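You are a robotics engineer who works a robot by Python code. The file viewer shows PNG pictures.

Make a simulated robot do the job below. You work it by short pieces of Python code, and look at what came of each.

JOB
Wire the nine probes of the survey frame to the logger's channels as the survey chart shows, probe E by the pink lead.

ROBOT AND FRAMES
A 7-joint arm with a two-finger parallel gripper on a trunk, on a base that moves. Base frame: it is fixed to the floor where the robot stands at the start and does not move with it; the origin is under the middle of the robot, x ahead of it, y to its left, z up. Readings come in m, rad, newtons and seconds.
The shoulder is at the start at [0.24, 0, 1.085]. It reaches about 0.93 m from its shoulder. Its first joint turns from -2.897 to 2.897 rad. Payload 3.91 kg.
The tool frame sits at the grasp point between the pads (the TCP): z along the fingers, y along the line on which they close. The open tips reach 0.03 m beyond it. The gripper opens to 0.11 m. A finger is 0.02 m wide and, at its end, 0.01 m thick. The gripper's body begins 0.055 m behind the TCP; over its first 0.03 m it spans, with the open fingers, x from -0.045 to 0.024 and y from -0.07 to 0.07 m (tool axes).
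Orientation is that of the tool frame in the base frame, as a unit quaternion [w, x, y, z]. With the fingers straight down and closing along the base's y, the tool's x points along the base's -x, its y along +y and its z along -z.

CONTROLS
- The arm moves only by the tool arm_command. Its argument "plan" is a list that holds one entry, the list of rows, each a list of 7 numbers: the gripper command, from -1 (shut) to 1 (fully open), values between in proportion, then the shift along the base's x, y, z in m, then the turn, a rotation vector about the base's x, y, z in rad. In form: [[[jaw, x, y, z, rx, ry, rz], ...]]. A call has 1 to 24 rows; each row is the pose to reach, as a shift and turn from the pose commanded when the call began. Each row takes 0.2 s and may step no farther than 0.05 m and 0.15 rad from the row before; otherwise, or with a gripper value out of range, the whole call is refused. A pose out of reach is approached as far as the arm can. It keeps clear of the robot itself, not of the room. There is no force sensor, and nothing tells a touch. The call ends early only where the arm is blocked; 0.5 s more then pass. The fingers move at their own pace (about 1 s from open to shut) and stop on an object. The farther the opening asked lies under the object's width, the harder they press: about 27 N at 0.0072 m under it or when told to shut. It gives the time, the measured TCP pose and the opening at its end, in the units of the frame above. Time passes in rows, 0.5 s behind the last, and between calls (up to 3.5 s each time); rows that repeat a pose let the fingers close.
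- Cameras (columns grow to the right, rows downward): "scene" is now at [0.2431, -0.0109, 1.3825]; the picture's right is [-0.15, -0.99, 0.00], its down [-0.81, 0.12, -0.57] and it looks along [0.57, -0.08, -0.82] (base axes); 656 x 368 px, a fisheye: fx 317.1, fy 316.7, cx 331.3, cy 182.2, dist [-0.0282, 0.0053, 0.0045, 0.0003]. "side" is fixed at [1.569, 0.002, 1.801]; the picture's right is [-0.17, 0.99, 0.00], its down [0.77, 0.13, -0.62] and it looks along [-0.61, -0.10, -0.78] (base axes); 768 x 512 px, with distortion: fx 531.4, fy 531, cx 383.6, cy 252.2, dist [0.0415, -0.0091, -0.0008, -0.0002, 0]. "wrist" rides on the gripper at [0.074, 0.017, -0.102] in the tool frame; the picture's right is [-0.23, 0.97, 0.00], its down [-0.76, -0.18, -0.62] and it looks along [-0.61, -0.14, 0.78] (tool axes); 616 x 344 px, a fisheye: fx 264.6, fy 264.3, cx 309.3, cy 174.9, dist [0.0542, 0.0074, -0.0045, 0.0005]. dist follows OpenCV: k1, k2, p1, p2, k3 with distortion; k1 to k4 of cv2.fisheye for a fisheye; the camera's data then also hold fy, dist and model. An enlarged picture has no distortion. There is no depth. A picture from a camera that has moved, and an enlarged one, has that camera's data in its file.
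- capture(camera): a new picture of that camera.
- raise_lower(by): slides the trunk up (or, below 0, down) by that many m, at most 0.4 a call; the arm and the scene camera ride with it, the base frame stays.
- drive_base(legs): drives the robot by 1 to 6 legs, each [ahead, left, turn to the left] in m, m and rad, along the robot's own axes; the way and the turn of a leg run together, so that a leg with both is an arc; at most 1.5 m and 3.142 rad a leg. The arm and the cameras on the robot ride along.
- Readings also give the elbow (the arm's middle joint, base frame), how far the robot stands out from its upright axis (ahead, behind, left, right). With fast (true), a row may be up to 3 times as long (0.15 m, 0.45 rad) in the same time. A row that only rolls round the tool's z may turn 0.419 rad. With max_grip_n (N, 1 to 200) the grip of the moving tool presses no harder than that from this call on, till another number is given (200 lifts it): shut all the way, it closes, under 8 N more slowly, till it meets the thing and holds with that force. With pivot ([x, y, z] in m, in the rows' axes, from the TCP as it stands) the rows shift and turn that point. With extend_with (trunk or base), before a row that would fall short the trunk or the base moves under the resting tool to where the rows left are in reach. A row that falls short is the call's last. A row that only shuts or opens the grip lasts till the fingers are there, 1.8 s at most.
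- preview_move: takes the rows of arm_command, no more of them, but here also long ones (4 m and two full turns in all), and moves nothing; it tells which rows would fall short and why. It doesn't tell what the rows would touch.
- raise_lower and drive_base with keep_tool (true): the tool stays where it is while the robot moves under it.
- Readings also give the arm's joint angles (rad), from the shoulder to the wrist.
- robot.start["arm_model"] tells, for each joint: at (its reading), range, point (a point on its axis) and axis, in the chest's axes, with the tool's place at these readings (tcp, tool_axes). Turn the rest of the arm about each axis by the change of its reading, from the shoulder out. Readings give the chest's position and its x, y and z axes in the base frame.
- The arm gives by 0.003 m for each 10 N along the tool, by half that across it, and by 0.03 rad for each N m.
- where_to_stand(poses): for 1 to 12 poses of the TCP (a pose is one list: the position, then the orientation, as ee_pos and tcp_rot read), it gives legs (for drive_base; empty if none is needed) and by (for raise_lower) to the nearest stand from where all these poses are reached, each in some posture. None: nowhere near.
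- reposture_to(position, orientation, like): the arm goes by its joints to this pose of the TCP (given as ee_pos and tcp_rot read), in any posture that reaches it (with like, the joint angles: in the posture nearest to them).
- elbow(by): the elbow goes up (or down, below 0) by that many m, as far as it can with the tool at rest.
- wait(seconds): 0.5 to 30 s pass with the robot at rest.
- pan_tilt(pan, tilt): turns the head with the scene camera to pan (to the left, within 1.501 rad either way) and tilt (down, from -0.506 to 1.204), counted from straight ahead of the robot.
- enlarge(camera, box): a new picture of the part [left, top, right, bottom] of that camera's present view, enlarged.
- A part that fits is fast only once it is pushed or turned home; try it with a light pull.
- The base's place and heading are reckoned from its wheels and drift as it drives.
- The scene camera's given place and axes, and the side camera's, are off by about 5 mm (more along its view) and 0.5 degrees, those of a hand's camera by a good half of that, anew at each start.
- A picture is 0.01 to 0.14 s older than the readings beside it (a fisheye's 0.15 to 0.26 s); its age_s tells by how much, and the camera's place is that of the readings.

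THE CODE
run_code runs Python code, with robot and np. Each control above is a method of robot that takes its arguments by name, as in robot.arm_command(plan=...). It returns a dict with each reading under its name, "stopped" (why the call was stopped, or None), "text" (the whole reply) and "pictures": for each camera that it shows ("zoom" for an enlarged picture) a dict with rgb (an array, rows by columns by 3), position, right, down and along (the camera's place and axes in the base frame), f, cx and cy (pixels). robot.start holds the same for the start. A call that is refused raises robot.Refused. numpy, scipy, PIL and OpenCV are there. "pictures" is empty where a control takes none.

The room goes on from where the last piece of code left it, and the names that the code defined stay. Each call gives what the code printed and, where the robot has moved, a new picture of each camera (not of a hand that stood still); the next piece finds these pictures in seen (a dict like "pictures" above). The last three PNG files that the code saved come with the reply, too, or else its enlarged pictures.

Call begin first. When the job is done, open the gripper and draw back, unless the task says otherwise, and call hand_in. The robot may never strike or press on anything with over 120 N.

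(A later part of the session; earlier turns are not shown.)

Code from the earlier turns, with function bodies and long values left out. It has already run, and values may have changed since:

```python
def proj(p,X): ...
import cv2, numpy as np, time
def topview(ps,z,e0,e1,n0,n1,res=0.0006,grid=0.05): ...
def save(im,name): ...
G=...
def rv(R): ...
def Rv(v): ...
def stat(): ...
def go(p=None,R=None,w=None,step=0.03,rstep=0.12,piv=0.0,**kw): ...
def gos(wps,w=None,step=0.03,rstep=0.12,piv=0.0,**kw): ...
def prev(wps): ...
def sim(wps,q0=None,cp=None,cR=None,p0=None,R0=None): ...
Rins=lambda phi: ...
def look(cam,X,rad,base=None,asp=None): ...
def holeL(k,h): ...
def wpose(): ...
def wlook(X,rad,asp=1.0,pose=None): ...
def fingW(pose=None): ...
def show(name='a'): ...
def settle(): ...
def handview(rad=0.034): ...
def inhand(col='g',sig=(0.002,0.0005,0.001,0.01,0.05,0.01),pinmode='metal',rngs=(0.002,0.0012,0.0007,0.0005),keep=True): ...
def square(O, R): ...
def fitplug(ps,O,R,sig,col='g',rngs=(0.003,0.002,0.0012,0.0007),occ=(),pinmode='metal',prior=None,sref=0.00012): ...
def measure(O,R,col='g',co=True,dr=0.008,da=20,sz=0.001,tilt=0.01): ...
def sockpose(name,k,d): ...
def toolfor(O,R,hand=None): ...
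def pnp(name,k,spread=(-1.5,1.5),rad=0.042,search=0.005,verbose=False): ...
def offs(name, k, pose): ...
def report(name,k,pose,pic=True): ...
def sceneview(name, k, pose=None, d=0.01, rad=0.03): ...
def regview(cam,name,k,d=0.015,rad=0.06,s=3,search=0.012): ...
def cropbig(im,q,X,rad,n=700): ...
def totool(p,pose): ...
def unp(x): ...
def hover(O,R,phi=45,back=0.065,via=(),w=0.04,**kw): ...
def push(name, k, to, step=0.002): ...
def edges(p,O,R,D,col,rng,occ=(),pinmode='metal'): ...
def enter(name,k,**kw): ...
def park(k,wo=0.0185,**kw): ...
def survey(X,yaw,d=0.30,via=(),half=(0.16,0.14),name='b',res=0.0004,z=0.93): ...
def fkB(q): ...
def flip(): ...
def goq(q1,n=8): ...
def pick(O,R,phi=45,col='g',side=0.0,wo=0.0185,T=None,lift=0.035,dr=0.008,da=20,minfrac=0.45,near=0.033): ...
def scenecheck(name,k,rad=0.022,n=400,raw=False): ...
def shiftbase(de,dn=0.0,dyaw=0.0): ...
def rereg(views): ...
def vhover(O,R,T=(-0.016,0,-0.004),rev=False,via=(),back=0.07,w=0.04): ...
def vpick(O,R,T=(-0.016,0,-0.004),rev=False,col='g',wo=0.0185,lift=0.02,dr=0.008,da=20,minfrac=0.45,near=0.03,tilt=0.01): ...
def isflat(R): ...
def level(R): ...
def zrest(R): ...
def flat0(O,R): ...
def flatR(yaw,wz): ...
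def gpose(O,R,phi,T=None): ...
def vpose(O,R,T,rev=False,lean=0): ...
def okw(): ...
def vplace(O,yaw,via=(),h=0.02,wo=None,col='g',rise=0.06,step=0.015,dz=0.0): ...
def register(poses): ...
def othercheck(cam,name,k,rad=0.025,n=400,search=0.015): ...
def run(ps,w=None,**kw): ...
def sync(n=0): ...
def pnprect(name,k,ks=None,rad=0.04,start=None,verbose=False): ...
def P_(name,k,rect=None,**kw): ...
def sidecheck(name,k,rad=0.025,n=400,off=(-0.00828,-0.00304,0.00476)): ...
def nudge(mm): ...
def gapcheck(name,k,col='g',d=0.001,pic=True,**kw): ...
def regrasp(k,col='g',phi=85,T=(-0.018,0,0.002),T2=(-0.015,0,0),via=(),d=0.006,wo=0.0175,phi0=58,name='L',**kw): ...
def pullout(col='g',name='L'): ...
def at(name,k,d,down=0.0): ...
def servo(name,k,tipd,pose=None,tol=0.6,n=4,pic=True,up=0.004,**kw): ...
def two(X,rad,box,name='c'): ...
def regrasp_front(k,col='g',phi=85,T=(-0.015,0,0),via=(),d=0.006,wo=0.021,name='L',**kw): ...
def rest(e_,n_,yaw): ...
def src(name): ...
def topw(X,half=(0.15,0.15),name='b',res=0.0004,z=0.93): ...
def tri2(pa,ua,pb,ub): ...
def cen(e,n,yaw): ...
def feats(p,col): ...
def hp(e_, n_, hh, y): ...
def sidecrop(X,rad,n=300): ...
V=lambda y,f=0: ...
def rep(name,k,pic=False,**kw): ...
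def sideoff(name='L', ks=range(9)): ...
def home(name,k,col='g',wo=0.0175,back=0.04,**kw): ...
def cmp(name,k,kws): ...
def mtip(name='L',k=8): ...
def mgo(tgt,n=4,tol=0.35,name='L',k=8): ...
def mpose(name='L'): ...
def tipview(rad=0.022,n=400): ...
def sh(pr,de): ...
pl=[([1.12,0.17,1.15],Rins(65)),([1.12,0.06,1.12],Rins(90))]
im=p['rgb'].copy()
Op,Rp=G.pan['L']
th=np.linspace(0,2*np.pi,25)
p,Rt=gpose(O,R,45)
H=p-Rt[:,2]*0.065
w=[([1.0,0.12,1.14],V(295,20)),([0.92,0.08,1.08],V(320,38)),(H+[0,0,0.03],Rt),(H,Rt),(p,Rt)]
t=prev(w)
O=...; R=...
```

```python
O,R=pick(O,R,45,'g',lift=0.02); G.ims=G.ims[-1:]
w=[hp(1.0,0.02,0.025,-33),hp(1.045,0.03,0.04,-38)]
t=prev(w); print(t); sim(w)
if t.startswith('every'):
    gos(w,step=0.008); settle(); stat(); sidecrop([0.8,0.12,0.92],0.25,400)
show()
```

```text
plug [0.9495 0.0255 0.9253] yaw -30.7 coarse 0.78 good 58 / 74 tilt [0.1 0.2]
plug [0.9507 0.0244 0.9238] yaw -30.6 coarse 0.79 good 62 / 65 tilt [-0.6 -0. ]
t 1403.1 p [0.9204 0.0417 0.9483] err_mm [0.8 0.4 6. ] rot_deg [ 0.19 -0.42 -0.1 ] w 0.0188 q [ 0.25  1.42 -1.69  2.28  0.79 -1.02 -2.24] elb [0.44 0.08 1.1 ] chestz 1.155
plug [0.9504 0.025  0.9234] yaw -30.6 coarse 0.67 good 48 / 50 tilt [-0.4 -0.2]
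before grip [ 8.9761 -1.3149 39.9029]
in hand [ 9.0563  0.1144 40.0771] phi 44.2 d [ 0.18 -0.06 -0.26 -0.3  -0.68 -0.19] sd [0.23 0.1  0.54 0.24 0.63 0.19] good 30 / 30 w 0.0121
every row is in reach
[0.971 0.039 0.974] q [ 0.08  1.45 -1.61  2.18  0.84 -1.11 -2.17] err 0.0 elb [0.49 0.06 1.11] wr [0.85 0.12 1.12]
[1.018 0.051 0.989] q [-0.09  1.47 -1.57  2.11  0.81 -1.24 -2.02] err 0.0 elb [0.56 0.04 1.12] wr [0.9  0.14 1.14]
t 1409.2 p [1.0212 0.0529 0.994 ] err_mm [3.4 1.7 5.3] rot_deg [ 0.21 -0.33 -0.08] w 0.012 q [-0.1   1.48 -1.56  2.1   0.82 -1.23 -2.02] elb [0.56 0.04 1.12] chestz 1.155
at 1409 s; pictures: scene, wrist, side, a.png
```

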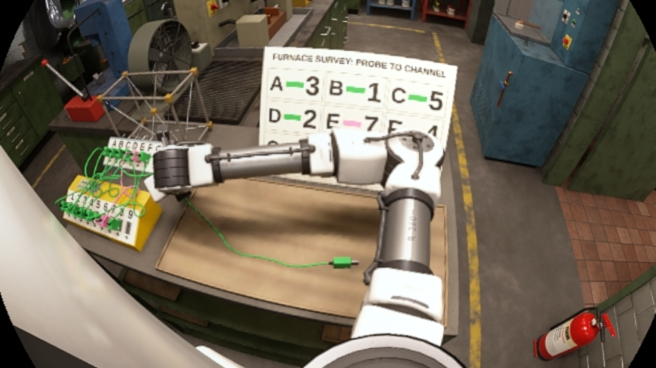

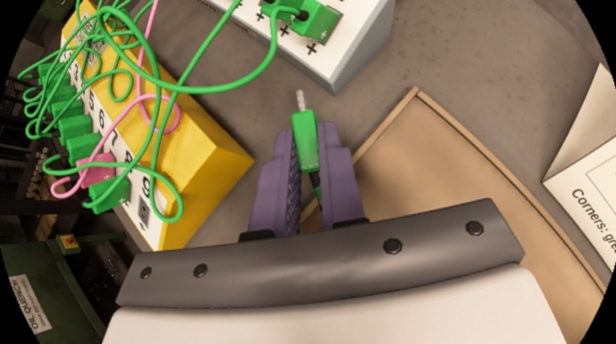

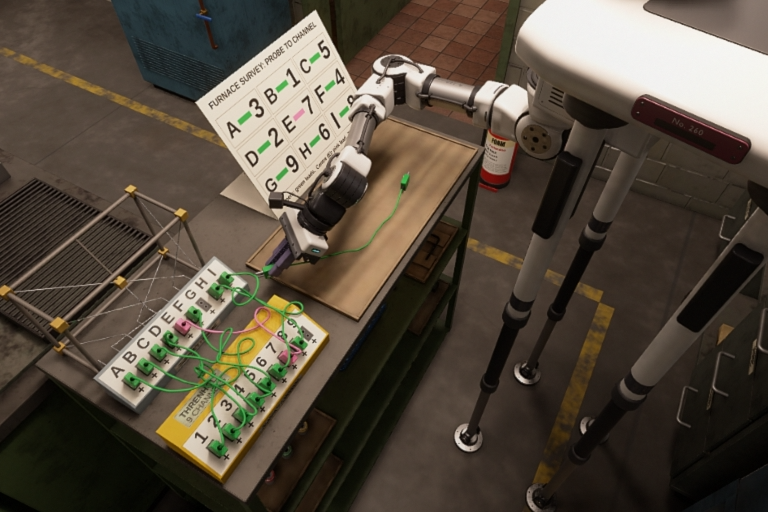

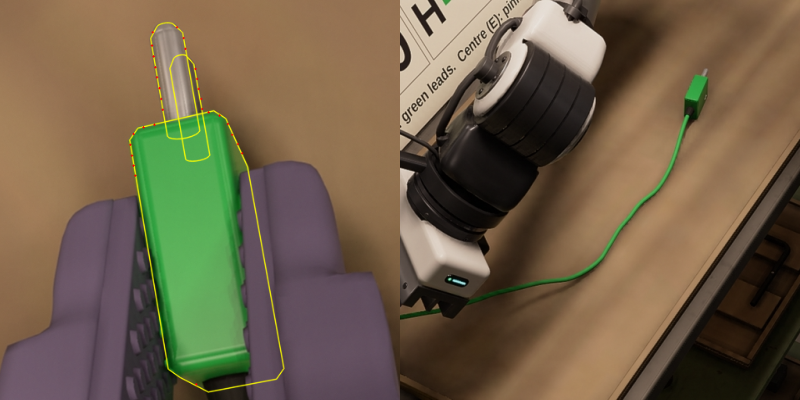

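```python
pA,RA=at('L',8,0.03,0.015); Rm=Rv(rv(RA@G.R.T)*0.5)@G.R; print(pA)
w=[([1.02,0.11,1.01],Rm),([1.035,pA[1],pA[2]],RA),(pA+[-0.012,0,0],RA),sh(at('L',8,0.026,0.003),-0.002)]
t=prev(w); print(t); sim(w)
if t.startswith('every'):
    gos(w[:2],step=0.01,rstep=0.07); settle(); sidecrop([0.85,0.12,0.92],0.25,400)
    gos(w[2:],step=0.008); settle(); stat(); sidecrop([0.85,0.12,0.92],0.25,400)
    G.ims.append(cv2.resize(wlook(sockpose('L',8,0.01)[0],0.05)['rgb'],(400,400)))
show()
```

```text
[1.1102 0.1965 1.0133]
every row is in reach
[1.02 0.11 1.01] q [-0.32  1.49 -1.38  1.91  1.32 -1.63 -1.65] err 0.0 elb [0.63 0.05 1.13] wr [0.97 0.14 1.21]
[1.035 0.197 1.013] q [-0.49  1.41 -1.28  1.72  1.71 -1.77 -1.16] err 0.0 elb [0.7  0.06 1.11] wr [1.03 0.14 1.21]
[1.098 0.197 1.013] q [-0.66  1.45 -1.29  1.48  1.68 -1.75 -1.23] err 0.0 elb [0.75 0.08 1.12] wr [1.1  0.14 1.21]
[1.108 0.184 1.016] q [-0.68  1.46 -1.28  1.41  1.68 -1.76 -1.28] err 0.0 elb [0.76 0.09 1.12] wr [1.11 0.13 1.21]
t 1417.2 p [1.1093 0.1858 1.0222] err_mm [1.3 1.6 6.4] rot_deg [-0.15 -0.46 -0.54] w 0.012 q [-0.67  1.5  -1.32  1.41  1.72 -1.72 -1.27] elb [0.76 0.09 1.14] chestz 1.158
at 1417 s; pictures: scene, wrist, side, a.png
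```

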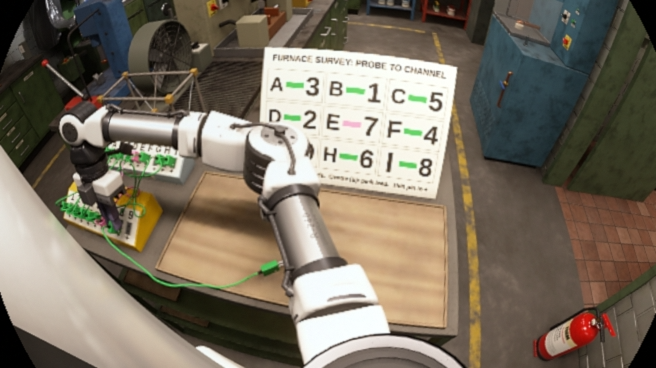

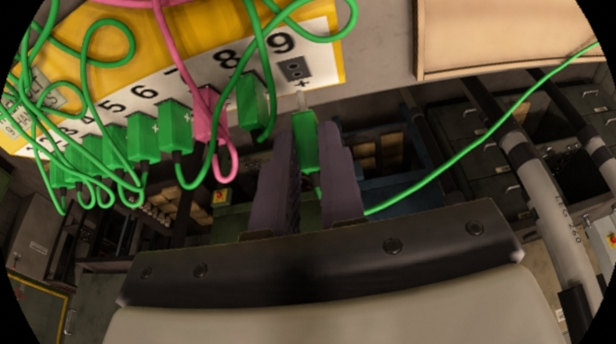

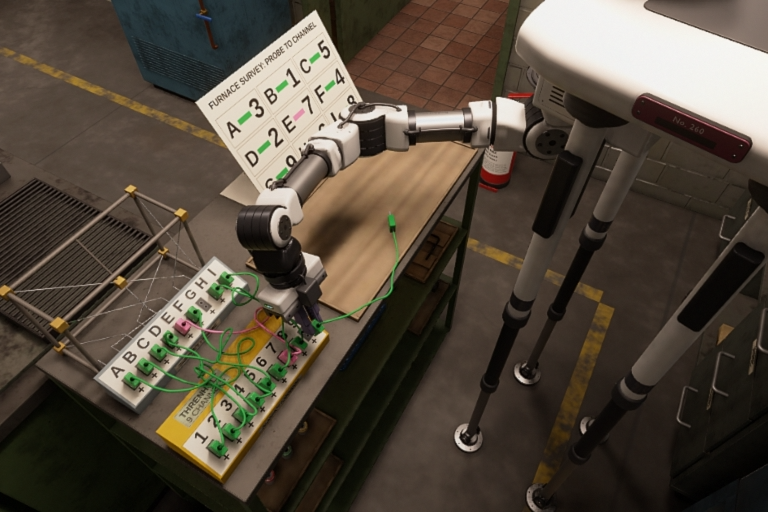

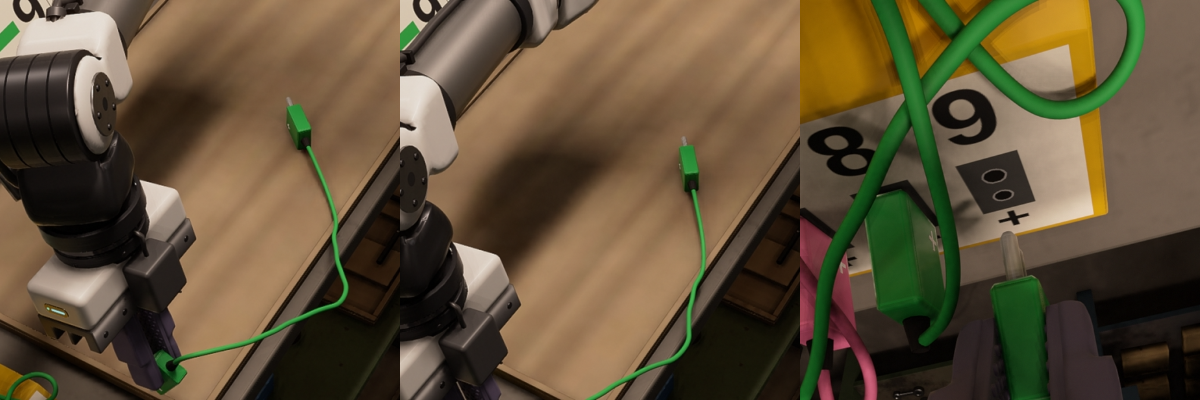

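```python
cmp('L',8,[dict(rect=[6,7,8]),dict(rect=[7,8]),dict(rect=[8]),dict(spread=(0,))])
inhand('g',sig=(0.0005,0.00015,0.0005,0.005,0.008,0.005))
servo('L',8,0.003,None,rect=[6,7,8],up=0.003); stat()
cmp('L',8,[dict(rect=[6,7,8]),dict(rect=[7,8]),dict(rect=[8]),dict(spread=(0,))]); P_('L',8,rect=[6,7,8])
try: sidecheck('L',8,off=G.soff)
except Exception as ex: print(ex)
show()
```

```text
{'rect': [6, 7, 8]} tip [-1.18  1.49  5.61] n 68 sd [0.06 0.05 0.19]
{'rect': [7, 8]} tip [-1.29  1.05  5.3 ] n 54 sd [0.07 0.09 0.26]
{'rect': [8]} tip [-1.41  0.23  4.84] n 40 sd [0.09 0.16 0.39]
{'spread': (0,)} tip [-1.33  0.22  4.53] n 2 sd [0.48 0.41 1.8 ]
in hand [ 9.1227 -0.0153 39.7813] phi 44.1 d [-0.16  0.1   0.22 -0.16 -0.15  0.09] sd [0.15 0.09 0.37 0.26 0.44 0.25] good 14 / 31 w 0.012
tip [ 0.43 -0.52  3.46] ang [ 0.4  0.1 -0.5] holes 52 rms 0.05 sd [0.08 0.05 0.23]
tip [ 0.55 -1.32  2.8 ] ang [ 0.4  0.1 -0.6] holes 54 rms 0.05 sd [0.07 0.04 0.21]
tip [-0.41 -0.69  4.08] ang [ 0.4  0.1 -0.6] holes 56 rms 0.04 sd [0.07 0.04 0.2 ]
tip [-0.66  0.35  2.74] ang [ 0.4  0.  -0.6] holes 60 rms 0.04 sd [0.07 0.04 0.19]
tip [-0.66  0.35  2.74] ang [ 0.4  0.  -0.6] holes 60 rms 0.04 sd [0.07 0.04 0.19]
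t 1423.1 p [1.1106 0.1774 1.0103] err_mm [1.8 2.7 6.4] rot_deg [-0.21 -0.54 -0.64] w 0.012 q [-0.67  1.48 -1.33  1.39  1.7  -1.71 -1.3 ] elb [0.75 0.09 1.13] chestz 1.158
{'rect': [6, 7, 8]} tip [-1.67  0.65  6.69] n 60 sd [0.07 0.04 0.19]
{'rect': [7, 8]} tip [-1.72  0.36  6.51] n 50 sd [0.09 0.07 0.28]
{'rect': [8]} tip [-1.87 -0.82  5.93] n 36 sd [0.13 0.12 0.4 ]
pnp: only 0 holes
pnp: only 0 holes
{'spread': (0,)} no holes
at 1423 s; pictures: scene, wrist, side, a.png
```

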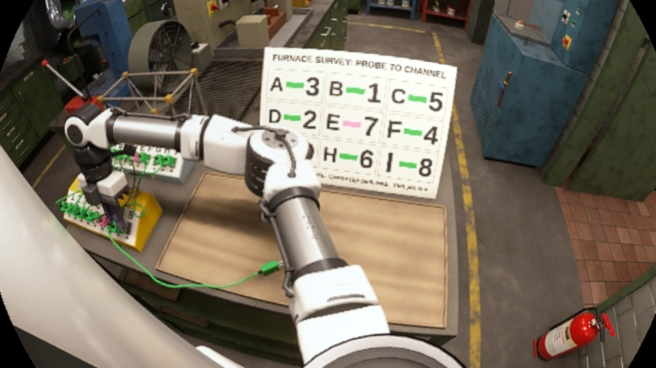

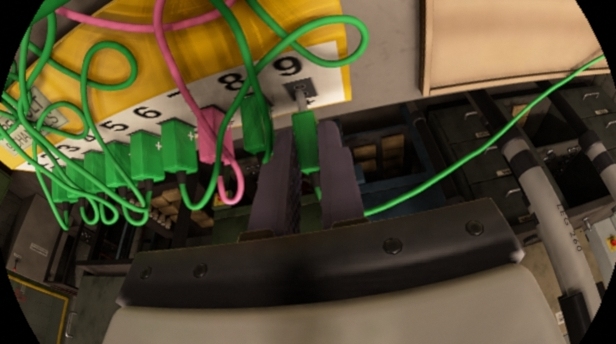

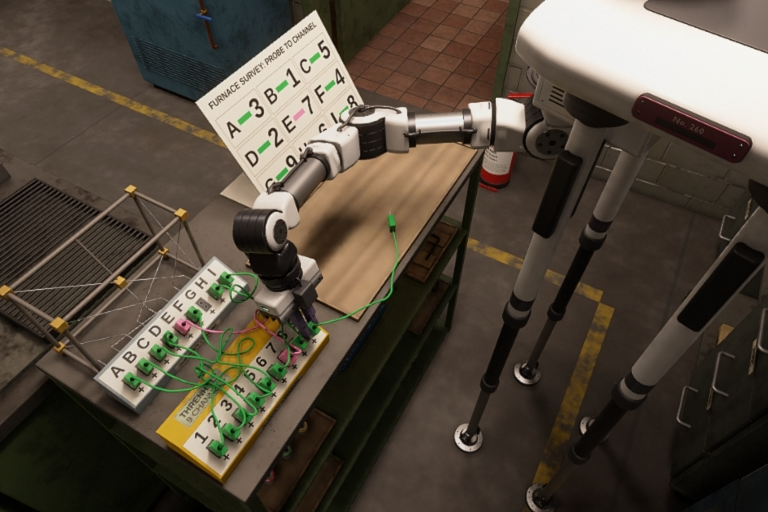

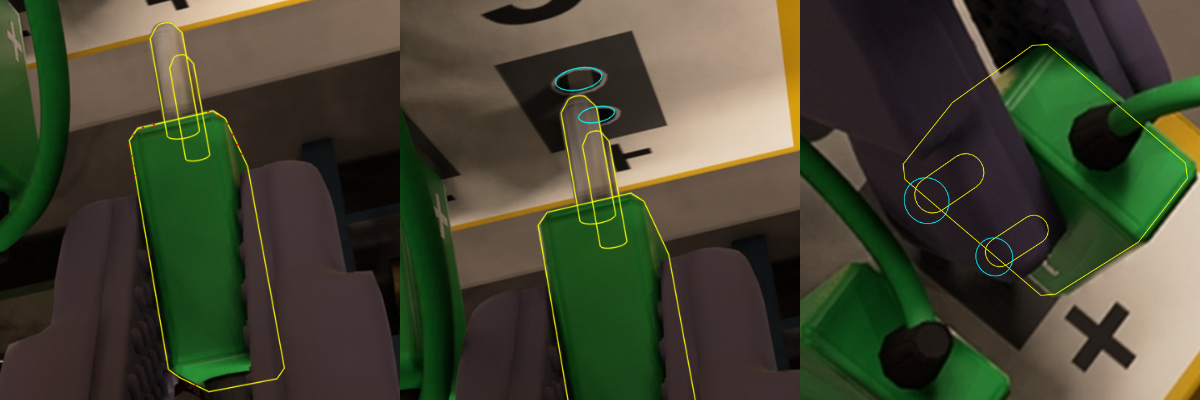

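```python
park(8,wo=0.018,rect=[6,7,8]); settle(); stat()
gapcheck('L',8,'g',0.006,rect=[6,7,8]); sidecrop([0.9,0.12,0.92],0.25,400); show()
```

```text
cmd 5.5 tip [ 0.05  0.06 -4.53] ang [ 0.4  0.1 -0.4] holes 61 rms 0.04 sd [0.08 0.04 0.19]
tip [ 0.03  4.28 -8.54] ang [ 0.1  0.3 -0.2] holes 39 rms 0.03 sd [0.13 0.04 0.25]
t 1429.4 p [1.1094 0.1605 1.0367] err_mm [1.1 2.8 4.9] rot_deg [-0.3  -0.53 -0.23] w 0.0179 q [-0.67  1.5  -1.3   1.34  1.71 -1.75 -1.34] elb [0.75 0.08 1.15] chestz 1.163
L 8 gap 6.27 mm sd 0.12 good 33 / 63
at 1429 s; pictures: scene, wrist, side, a.png
```

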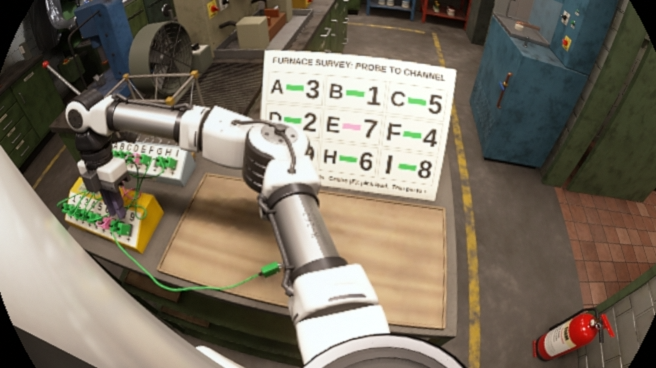

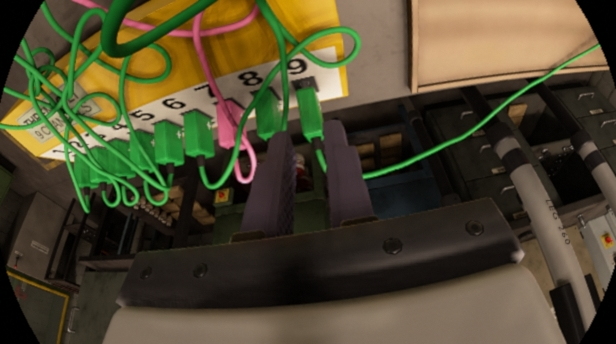

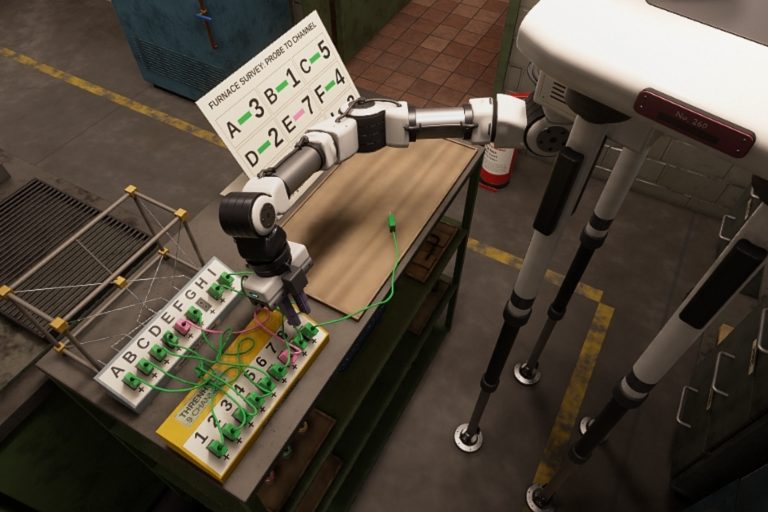

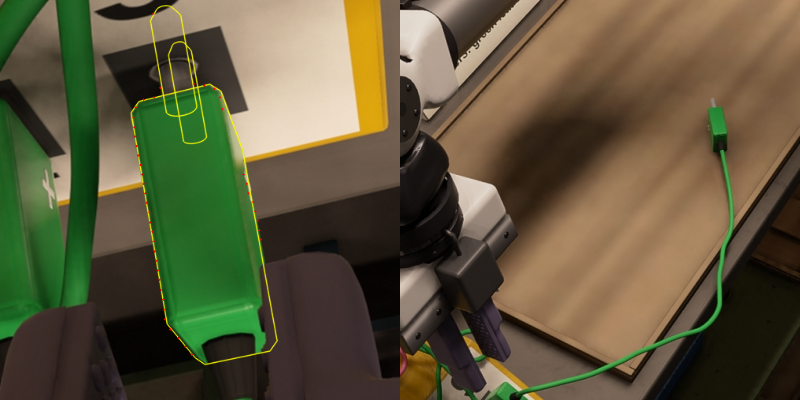

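```python
O,R=sockpose('L',8,0.006); p,Rt=gpose(O,R,58,(-0.018,0,0.002))
gos([(G.p-G.R[:,2]*0.015,G.R),(p-Rt[:,2]*0.055+[-0.008,0,0],Rt),(p-Rt[:,2]*0.036+[-0.008,0,0],Rt),(p-Rt[:,2]*0.036+[-0.001,0,0],Rt)],w=0.018,step=0.01); settle()
G.ims.append(cv2.resize(wlook(sockpose('L',8,0.03)[0],0.04)['rgb'],(500,500))); sidecrop(sockpose('L',8,0.03)[0]-G.soff,0.06,500); show()
```

```text
at 1432 s; pictures: scene, wrist, side, a.png
```

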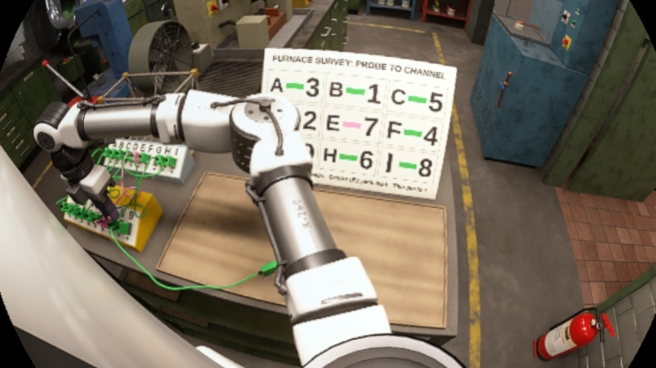

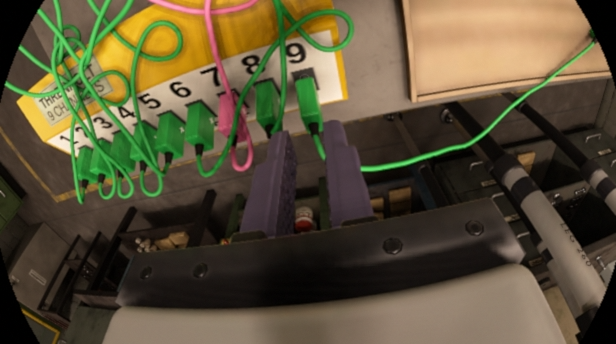

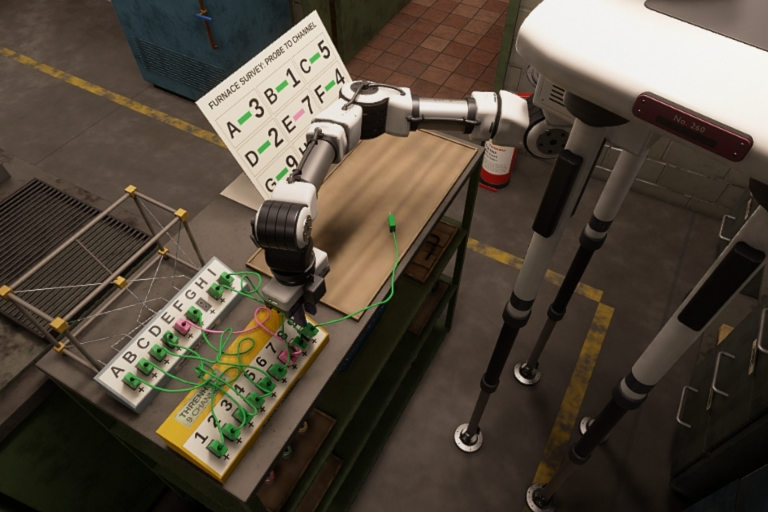

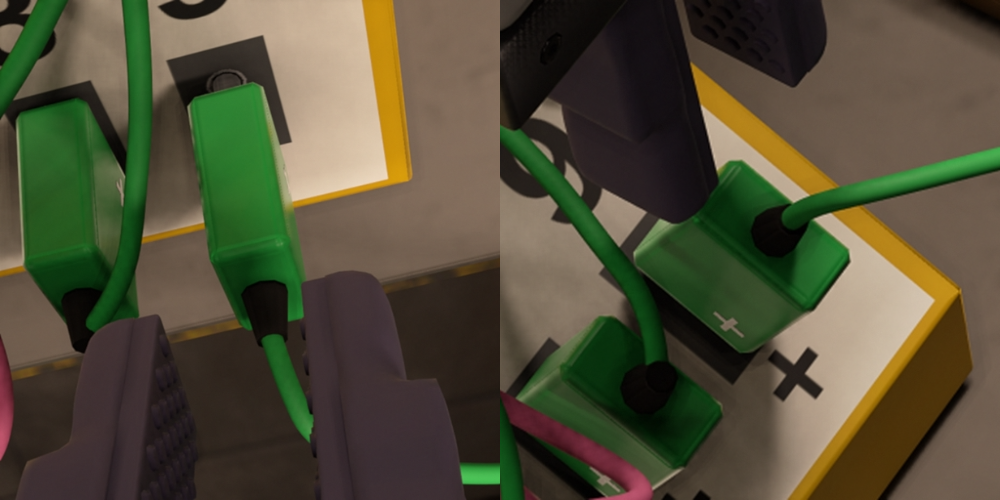

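```python
regrasp(8,'g',wo=0.0175,rect=[6,7,8]); G.ims.append(cv2.resize(wlook(sockpose('L',8,0.03)[0],0.04)['rgb'],(400,400))); show()
```

```text
L 8 gap 5.98 mm sd 0.16 good 44 / 77
near [-1.41 -0.06  1.2 ]
around [ 0.02 -0.57 -0.14]
turned [ 1.4  -0.66 -1.14]
t 1440.4 p [1.1121 0.1932 1.0005] err_mm [2.4 1.3 7.6] rot_deg [-0.52 -0.66 -0.24] w 0.012 q [-0.79  1.71 -1.65  1.63  1.34 -1.73 -1.  ] elb [0.79 0.11 1.21] chestz 1.163
hand [-0.0188  0.     46.1549] 0.4382034502900604
at 1440 s; pictures: scene, wrist, side, a.png
```

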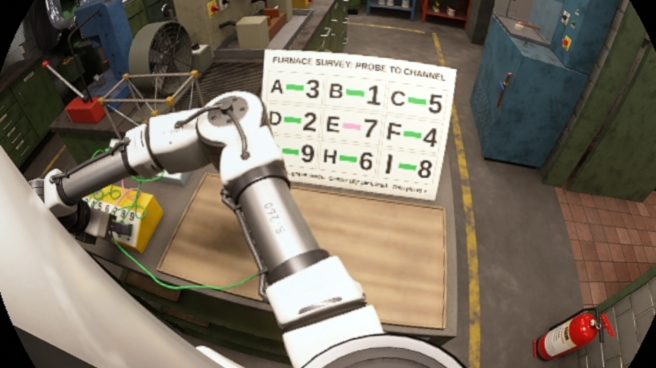

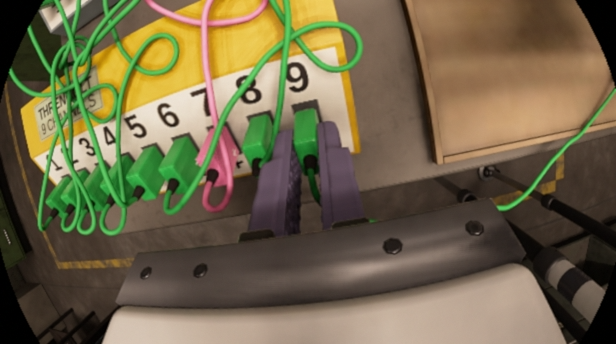

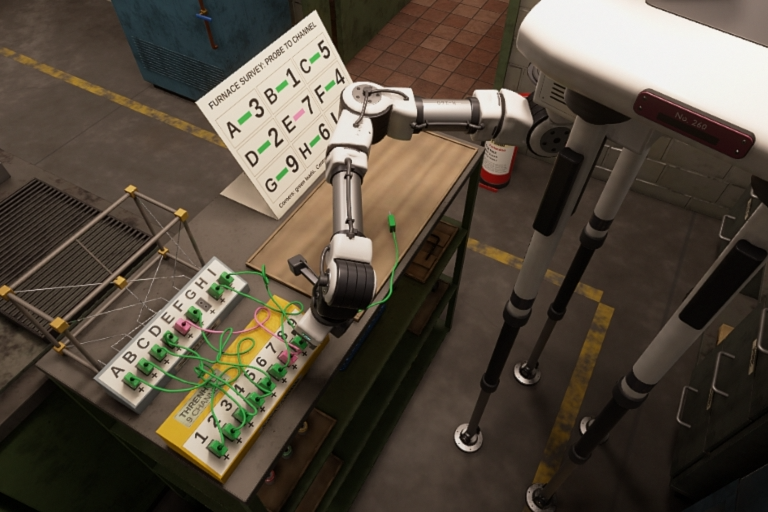

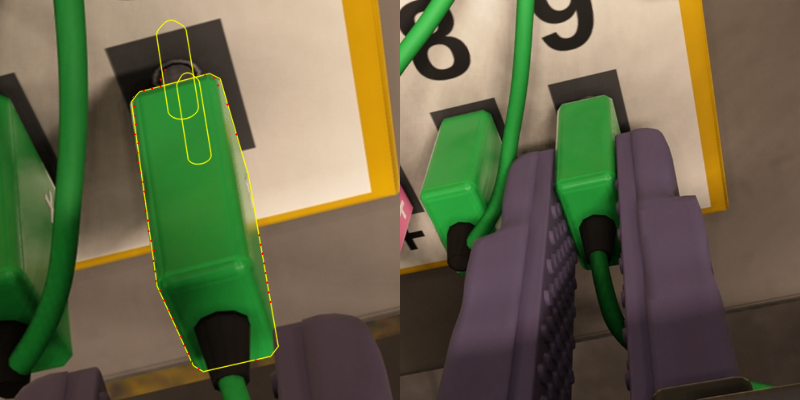

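```python
pullout('g'); G.ims=[]
pF,RF=at('F',6,0.06); print(pF)
w=[([1.07,0.205,1.04],G.R),([1.03,0.13,1.05],RF),([1.03,0.05,1.08],RF),([1.08,0.04,1.125],RF),([pF[0],0.035,1.12],RF),(pF,RF),at('F',6,0.03)]
t=prev(w); print(t); sim(w)
if t.startswith('every'):
    gos(w[:3],step=0.009); settle(); sidecrop([0.92,0.1,0.95],0.25,400)
    gos(w[3:5],step=0.008); settle(); sidecrop([0.98,0.08,0.97],0.25,400)
show()
```

```text
t 1442.9 p [1.1116 0.2087 1.0237] err_mm [1.6 2.8 6.5] rot_deg [-0.52 -0.66 -0.24] w 0.012 q [-0.81  1.74 -1.61  1.64  1.37 -1.77 -0.98] elb [0.8  0.12 1.22] chestz 1.163
in hand [-0.2127  0.1899 46.1158] phi 84.6 d [-0.06 -0.14 -0.27  0.05 -0.3  -0.18] sd [0.3  0.09 0.19 0.27 0.38 0.22] good 15 / 28 w 0.012
[1.1527 0.0149 1.0474]
every row is in reach
[1.07  0.205 1.04 ] q [-0.71  1.76 -1.57  1.78  1.42 -1.8  -0.95] err 0.0 elb [0.77 0.1  1.23] wr [1.07 0.29 1.23]
[1.03 0.13 1.05] q [-0.5   1.77 -1.53  1.85  1.39 -1.76 -1.09] err 0.0 elb [0.7  0.07 1.24] wr [1.03 0.22 1.24]
[1.03 0.05 1.08] q [-0.43  1.8  -1.51  1.69  1.38 -1.72 -1.32] err 0.0 elb [0.68 0.06 1.25] wr [1.03 0.14 1.27]
[1.08  0.04  1.125] q [-0.58  1.85 -1.5   1.44  1.41 -1.75 -1.43] err 0.0 elb [0.72 0.09 1.26] wr [1.08 0.13 1.31]
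[1.153 0.035 1.12 ] q [-0.82  1.82 -1.56  1.09  1.36 -1.72 -1.55] err 0.0 elb [0.79 0.13 1.25] wr [1.15 0.12 1.31]
[1.153 0.015 1.047] q [-0.79  1.73 -1.62  1.11  1.3  -1.62 -1.53] err 0.0 elb [0.79 0.11 1.22] wr [1.15 0.1  1.23]
[ 1.153 -0.     1.021] q [-0.79  1.69 -1.64  1.08  1.28 -1.58 -1.55] err 0.0 elb [0.79 0.11 1.2 ] wr [1.15 0.09 1.21]
at 1454 s; pictures: scene, wrist, side, a.png
```

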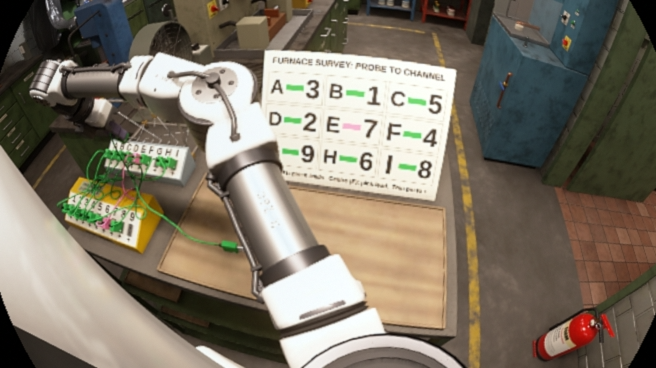

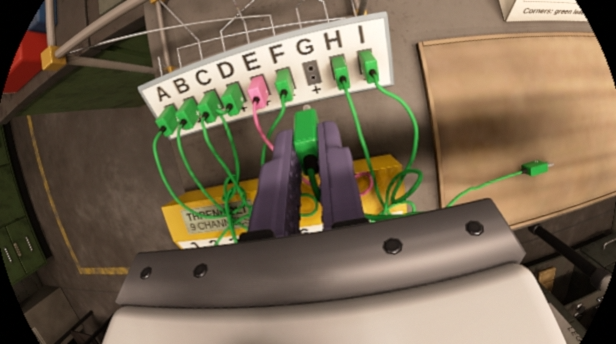

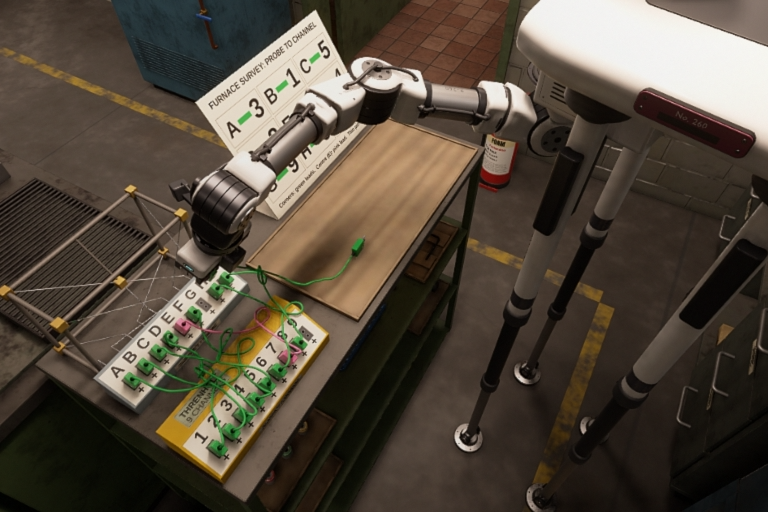

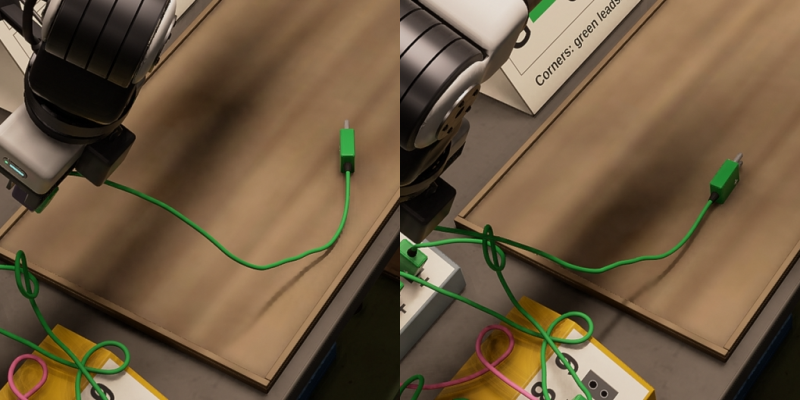

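```python
gos(w[5:],step=0.01); settle(); stat()
inhand('g',sig=(0.0005,0.00015,0.0003,0.005,0.008,0.005))
cmp('F',6,[dict(rect=[5,6,7]),dict(rect=[6,7,8]),dict(rect=[5,6,7,8]),dict(rect=[6]),dict(spread=(0,))])
rep('F',6,True,rect=[5,6,7]); sidecrop([1.0,0.06,0.97],0.25,400); show()
```

```text
t 1457.4 p [1.1539 0.0027 1.0271] err_mm [1.1 2.8 5.7] rot_deg [-0.42 -0.5  -0.25] w 0.012 q [-0.79  1.73 -1.69  1.09  1.33 -1.55 -1.52] elb [0.79 0.11 1.22] chestz 1.164
in hand [-0.2289  0.1931 46.0721] phi 84.7 d [-0.04  0.05  0.   -0.1   0.05 -0.21] sd [0.28 0.08 0.18 0.27 0.41 0.23] good 17 / 29 w 0.012
{'rect': [5, 6, 7]} tip [-0.25  1.4   6.37] n 75 sd [0.15 0.14 0.16]
{'rect': [6, 7, 8]} tip [-0.27  1.28  6.16] n 72 sd [0.15 0.14 0.16]
{'rect': [5, 6, 7, 8]} tip [-0.26  1.38  6.28] n 80 sd [0.14 0.13 0.11]
{'rect': [6]} tip [-0.4   0.82  4.95] n 31 sd [0.18 0.16 0.42]
pnp: only 1 holes
pnp: only 1 holes
{'spread': (0,)} no holes
tip [-0.25  1.46 21.36] ang [ 0.2 -0.1 -0.5] holes 75 rms 0.04 sd [0.15 0.14 0.16]
at 1457 s; pictures: scene, wrist, side, a.png
```

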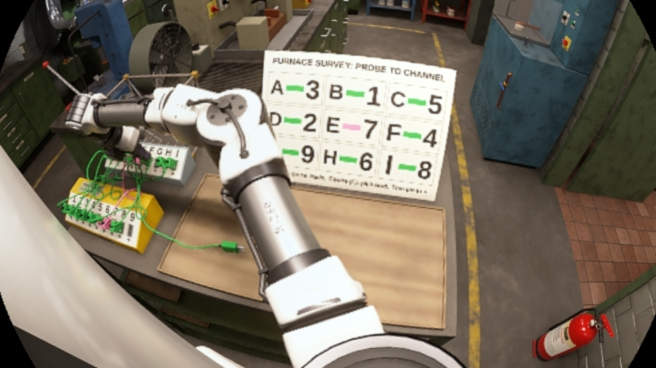

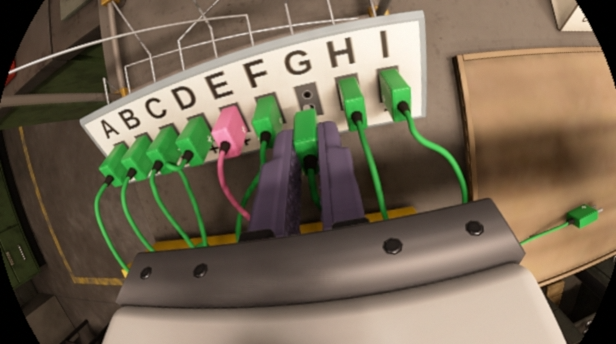

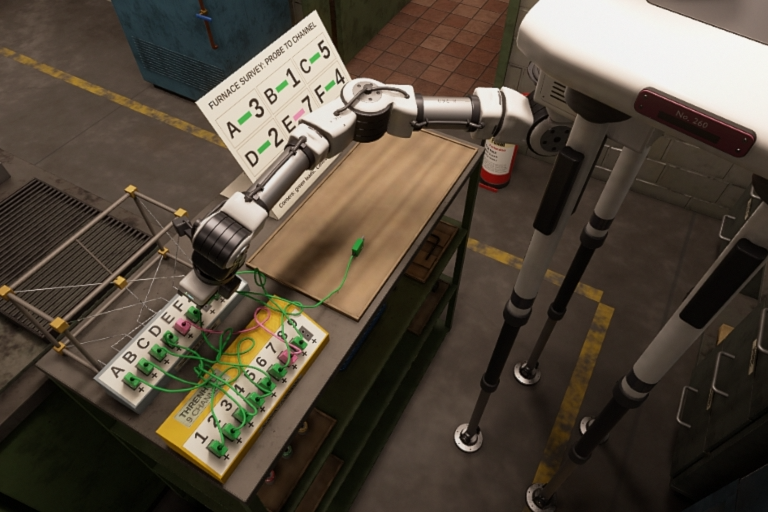

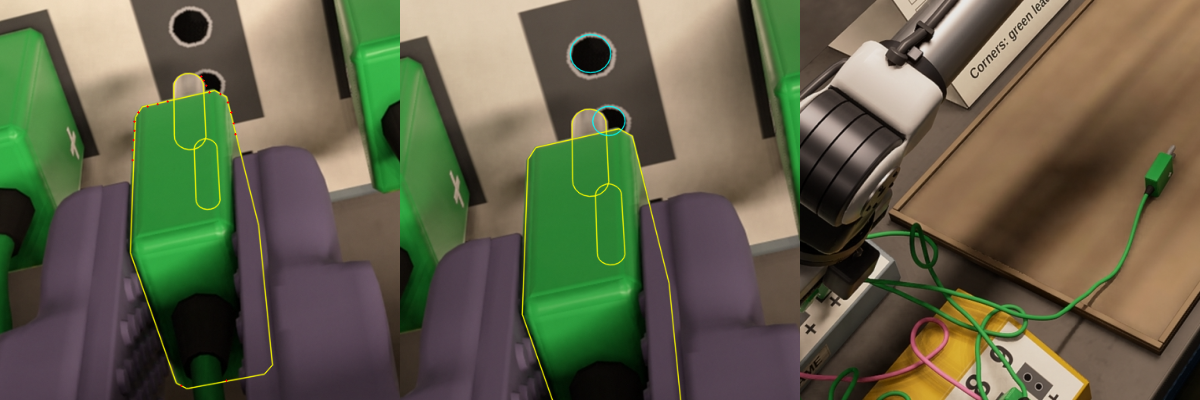

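```python
servo('F',6,0.003,None,rect=[5,6,7],up=0.003); stat()
o,a=offs('F',6,G.pose)
if np.hypot(o[0],o[1])<0.8:
    home('F',6,'g',wo=0.0168,rect=[5,6,7])
sidecrop([1.0,0.06,0.97],0.25,400); show()
```

```text
tip [-0.51 -0.2   3.04] ang [ 0.1 -0.1 -0.5] holes 67 rms 0.05 sd [0.11 0.09 0.15]
tip [-0.51 -0.2   3.04] ang [ 0.1 -0.1 -0.5] holes 67 rms 0.05 sd [0.11 0.09 0.15]
t 1459.2 p [ 1.1533 -0.0051  1.0113] err_mm [0.8 3.2 6.4] rot_deg [-0.42 -0.5  -0.25] w 0.012 q [-0.79  1.7  -1.7   1.07  1.31 -1.52 -1.53] elb [0.79 0.11 1.21] chestz 1.164
cmd 5.5 tip [-0.07 -0.21 -4.2 ] ang [ 0.1 -0.1 -0.5] holes 60 rms 0.05 sd [0.09 0.07 0.16]
cmd 19.5 arm 0.00 tip [ -0.06  -0.31 -15.54] ang [ 0.1 -0.2 -0.5] holes 46 rms 0.05 sd [0.08 0.05 0.15]
cmd 21.5 arm 0.07 tip [ -0.07  -0.29 -15.57] ang [ 0.1 -0.3 -0.5] holes 46 rms 0.05 sd [0.08 0.05 0.16]
t 1464.0 p [ 1.1533 -0.0158  0.9941] err_mm [ 0.8  4.8 10.4] rot_deg [-0.33 -0.02 -0.42] w 0.012 q [-0.8   1.67 -1.7   1.02  1.29 -1.5  -1.56] elb [0.79 0.12 1.2 ] chestz 1.166
pull: arm 0.00 tip [ -0.07  -0.29 -15.55] ang [ 0.  -0.4 -0.5] holes 46 rms 0.05 sd [0.08 0.05 0.16]
F 6 gap -0.28 mm sd 0.31 good 43 / 64
at 1469 s; pictures: scene, wrist, side, a.png
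```

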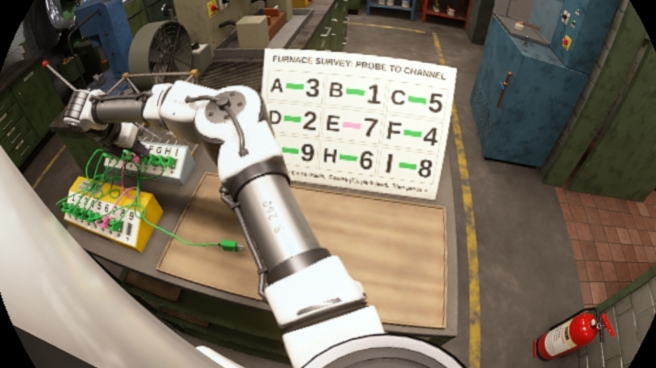

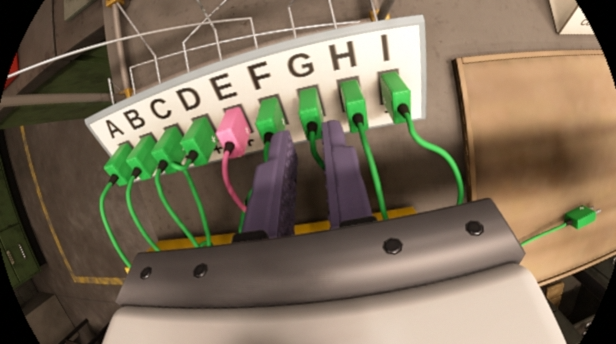

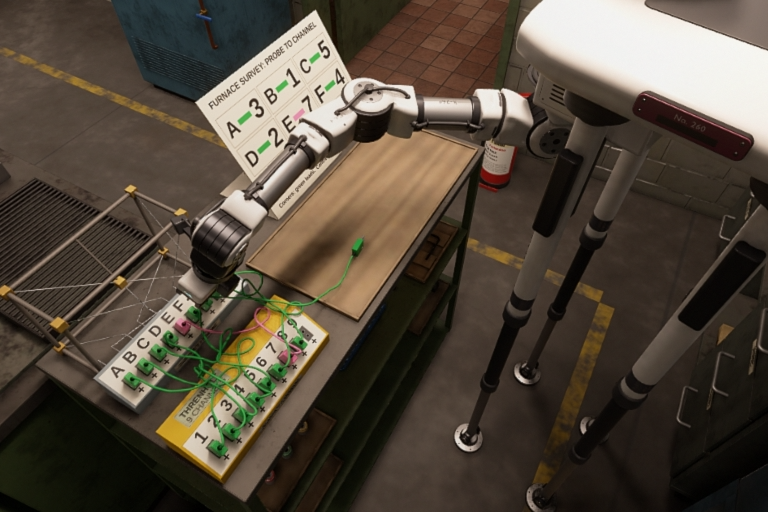

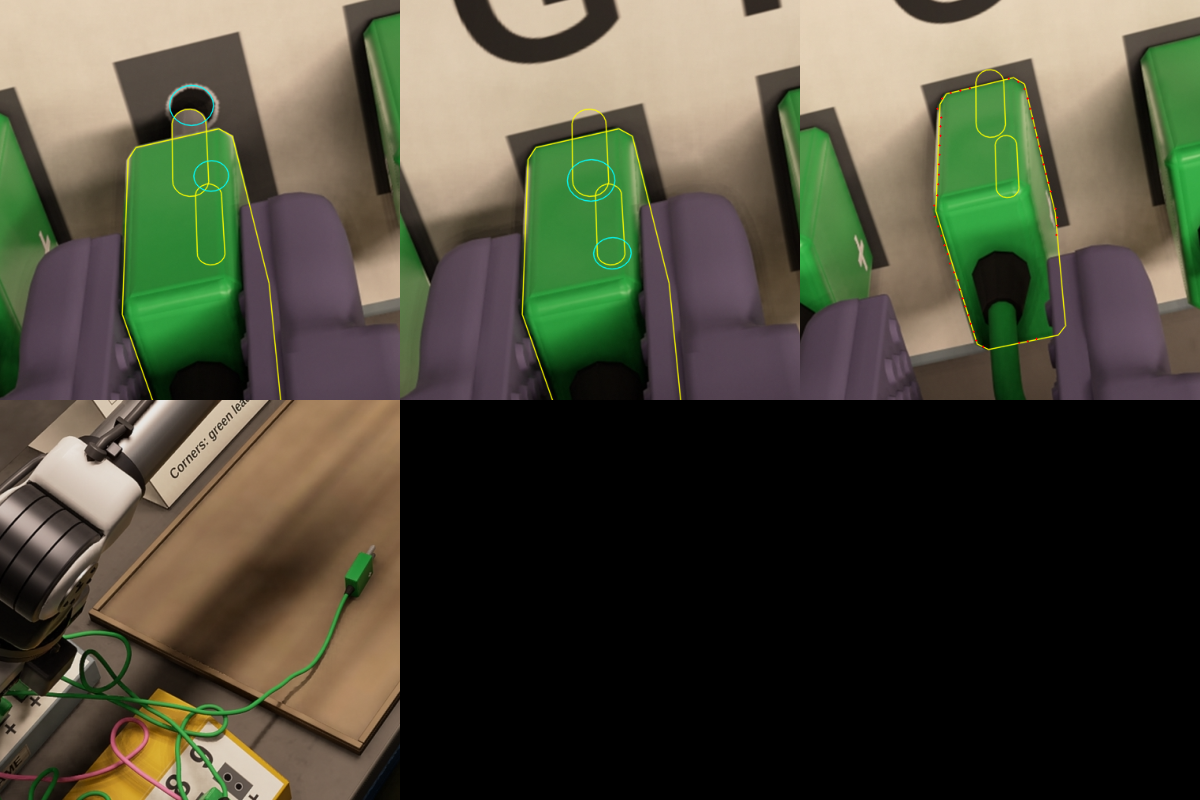

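```python
go(G.p-G.R[:,2]*0.03,step=0.012); go(G.p-G.R[:,2]*0.04+[0,0,0.03],w=0.03,step=0.015); settle(); stat()
p=look('side',[0.95,0.1,0.93],0.2); p['position']=p['position']+G.soff
save(topview(p,0.93,0.78,1.15,-0.02,0.25,0.0004,0.02),'b')
```

```text
t 1471.5 p [1.1527 0.0293 1.1268] err_mm [0.5 1.  8. ] rot_deg [-0.71 -0.68 -0.05] w 0.03 q [-0.82  1.86 -1.61  1.08  1.4  -1.68 -1.56] elb [0.79 0.13 1.26] chestz 1.16
at 1471 s; pictures: scene, wrist, side, b.png
```

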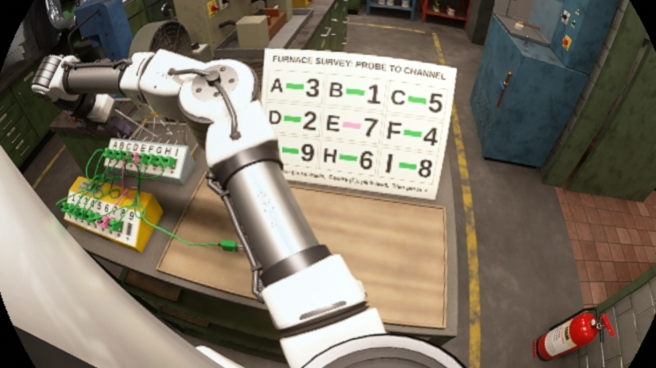

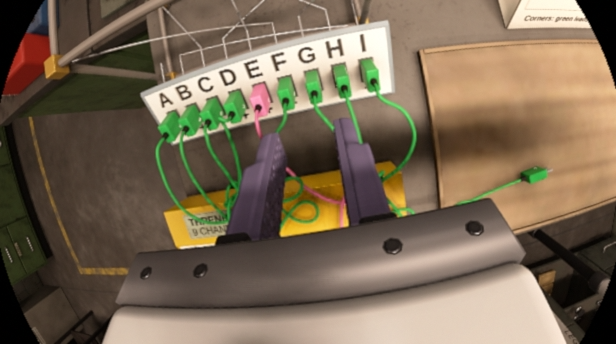

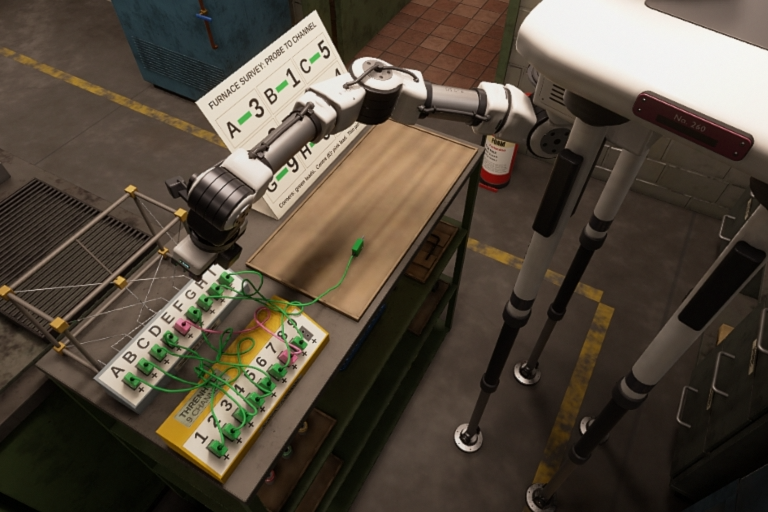

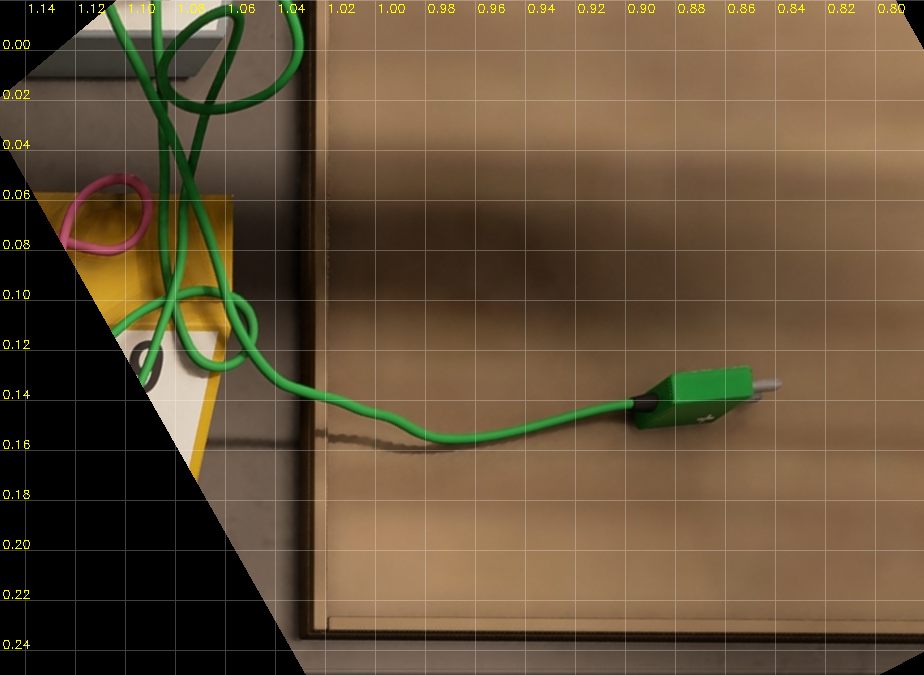

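```python
O,R=cen(0.872,0.138,186)
p,Rt=gpose(O,R,45); H=p-Rt[:,2]*0.065
w=[([1.06,0.10,1.15],V(250,25)),([0.98,0.14,1.10],V(210,35)),(H+[0,0,0.03],Rt),(H,Rt),(p,Rt)]
t=prev(w); print(t); sim(w)
if t.startswith('every'):
    hover(O,R,45,via=w[:2]); stat()
    O,R,I=measure(O,R,'g',dr=0.014,da=15,sz=0.0007); show()
```

```text
every row is in reach
[1.06 0.1  1.15] q [-0.64  1.95 -1.53  1.47  1.58 -1.9  -1.  ] err 0.0 elb [0.74 0.11 1.3 ] wr [1.09 0.18 1.34]
[0.98 0.14 1.1 ] q [-0.64  2.03 -1.74  1.61  1.91 -2.   -0.21] err 0.0 elb [0.73 0.11 1.31] wr [1.08 0.2  1.27]
[0.937 0.145 1.021] q [-0.65  1.93 -1.94  1.59  2.08 -2.    0.17] err 0.0 elb [0.74 0.1  1.28] wr [1.08 0.16 1.17]
[0.937 0.145 0.991] q [-0.65  1.86 -1.94  1.59  2.02 -1.99  0.19] err 0.0 elb [0.74 0.09 1.25] wr [1.08 0.16 1.14]
[0.892 0.14  0.945] q [-0.53  1.76 -1.92  1.73  1.9  -1.97  0.26] err 0.0 elb [0.71 0.07 1.21] wr [1.04 0.16 1.09]
t 1475.7 p [0.9395 0.1483 0.9979] err_mm [2.2 3.4 6.9] rot_deg [-0.5   0.17  0.01] w 0.04 q [-0.68  1.89 -1.97  1.58  2.05 -1.97  0.19] elb [0.75 0.1  1.26] chestz 1.163
plug [0.8554 0.1321 0.9244] yaw -173.9 coarse 0.66 good 62 / 80 tilt [ 0.  -0.1]
at 1476 s; pictures: scene, wrist, side, a.png
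```

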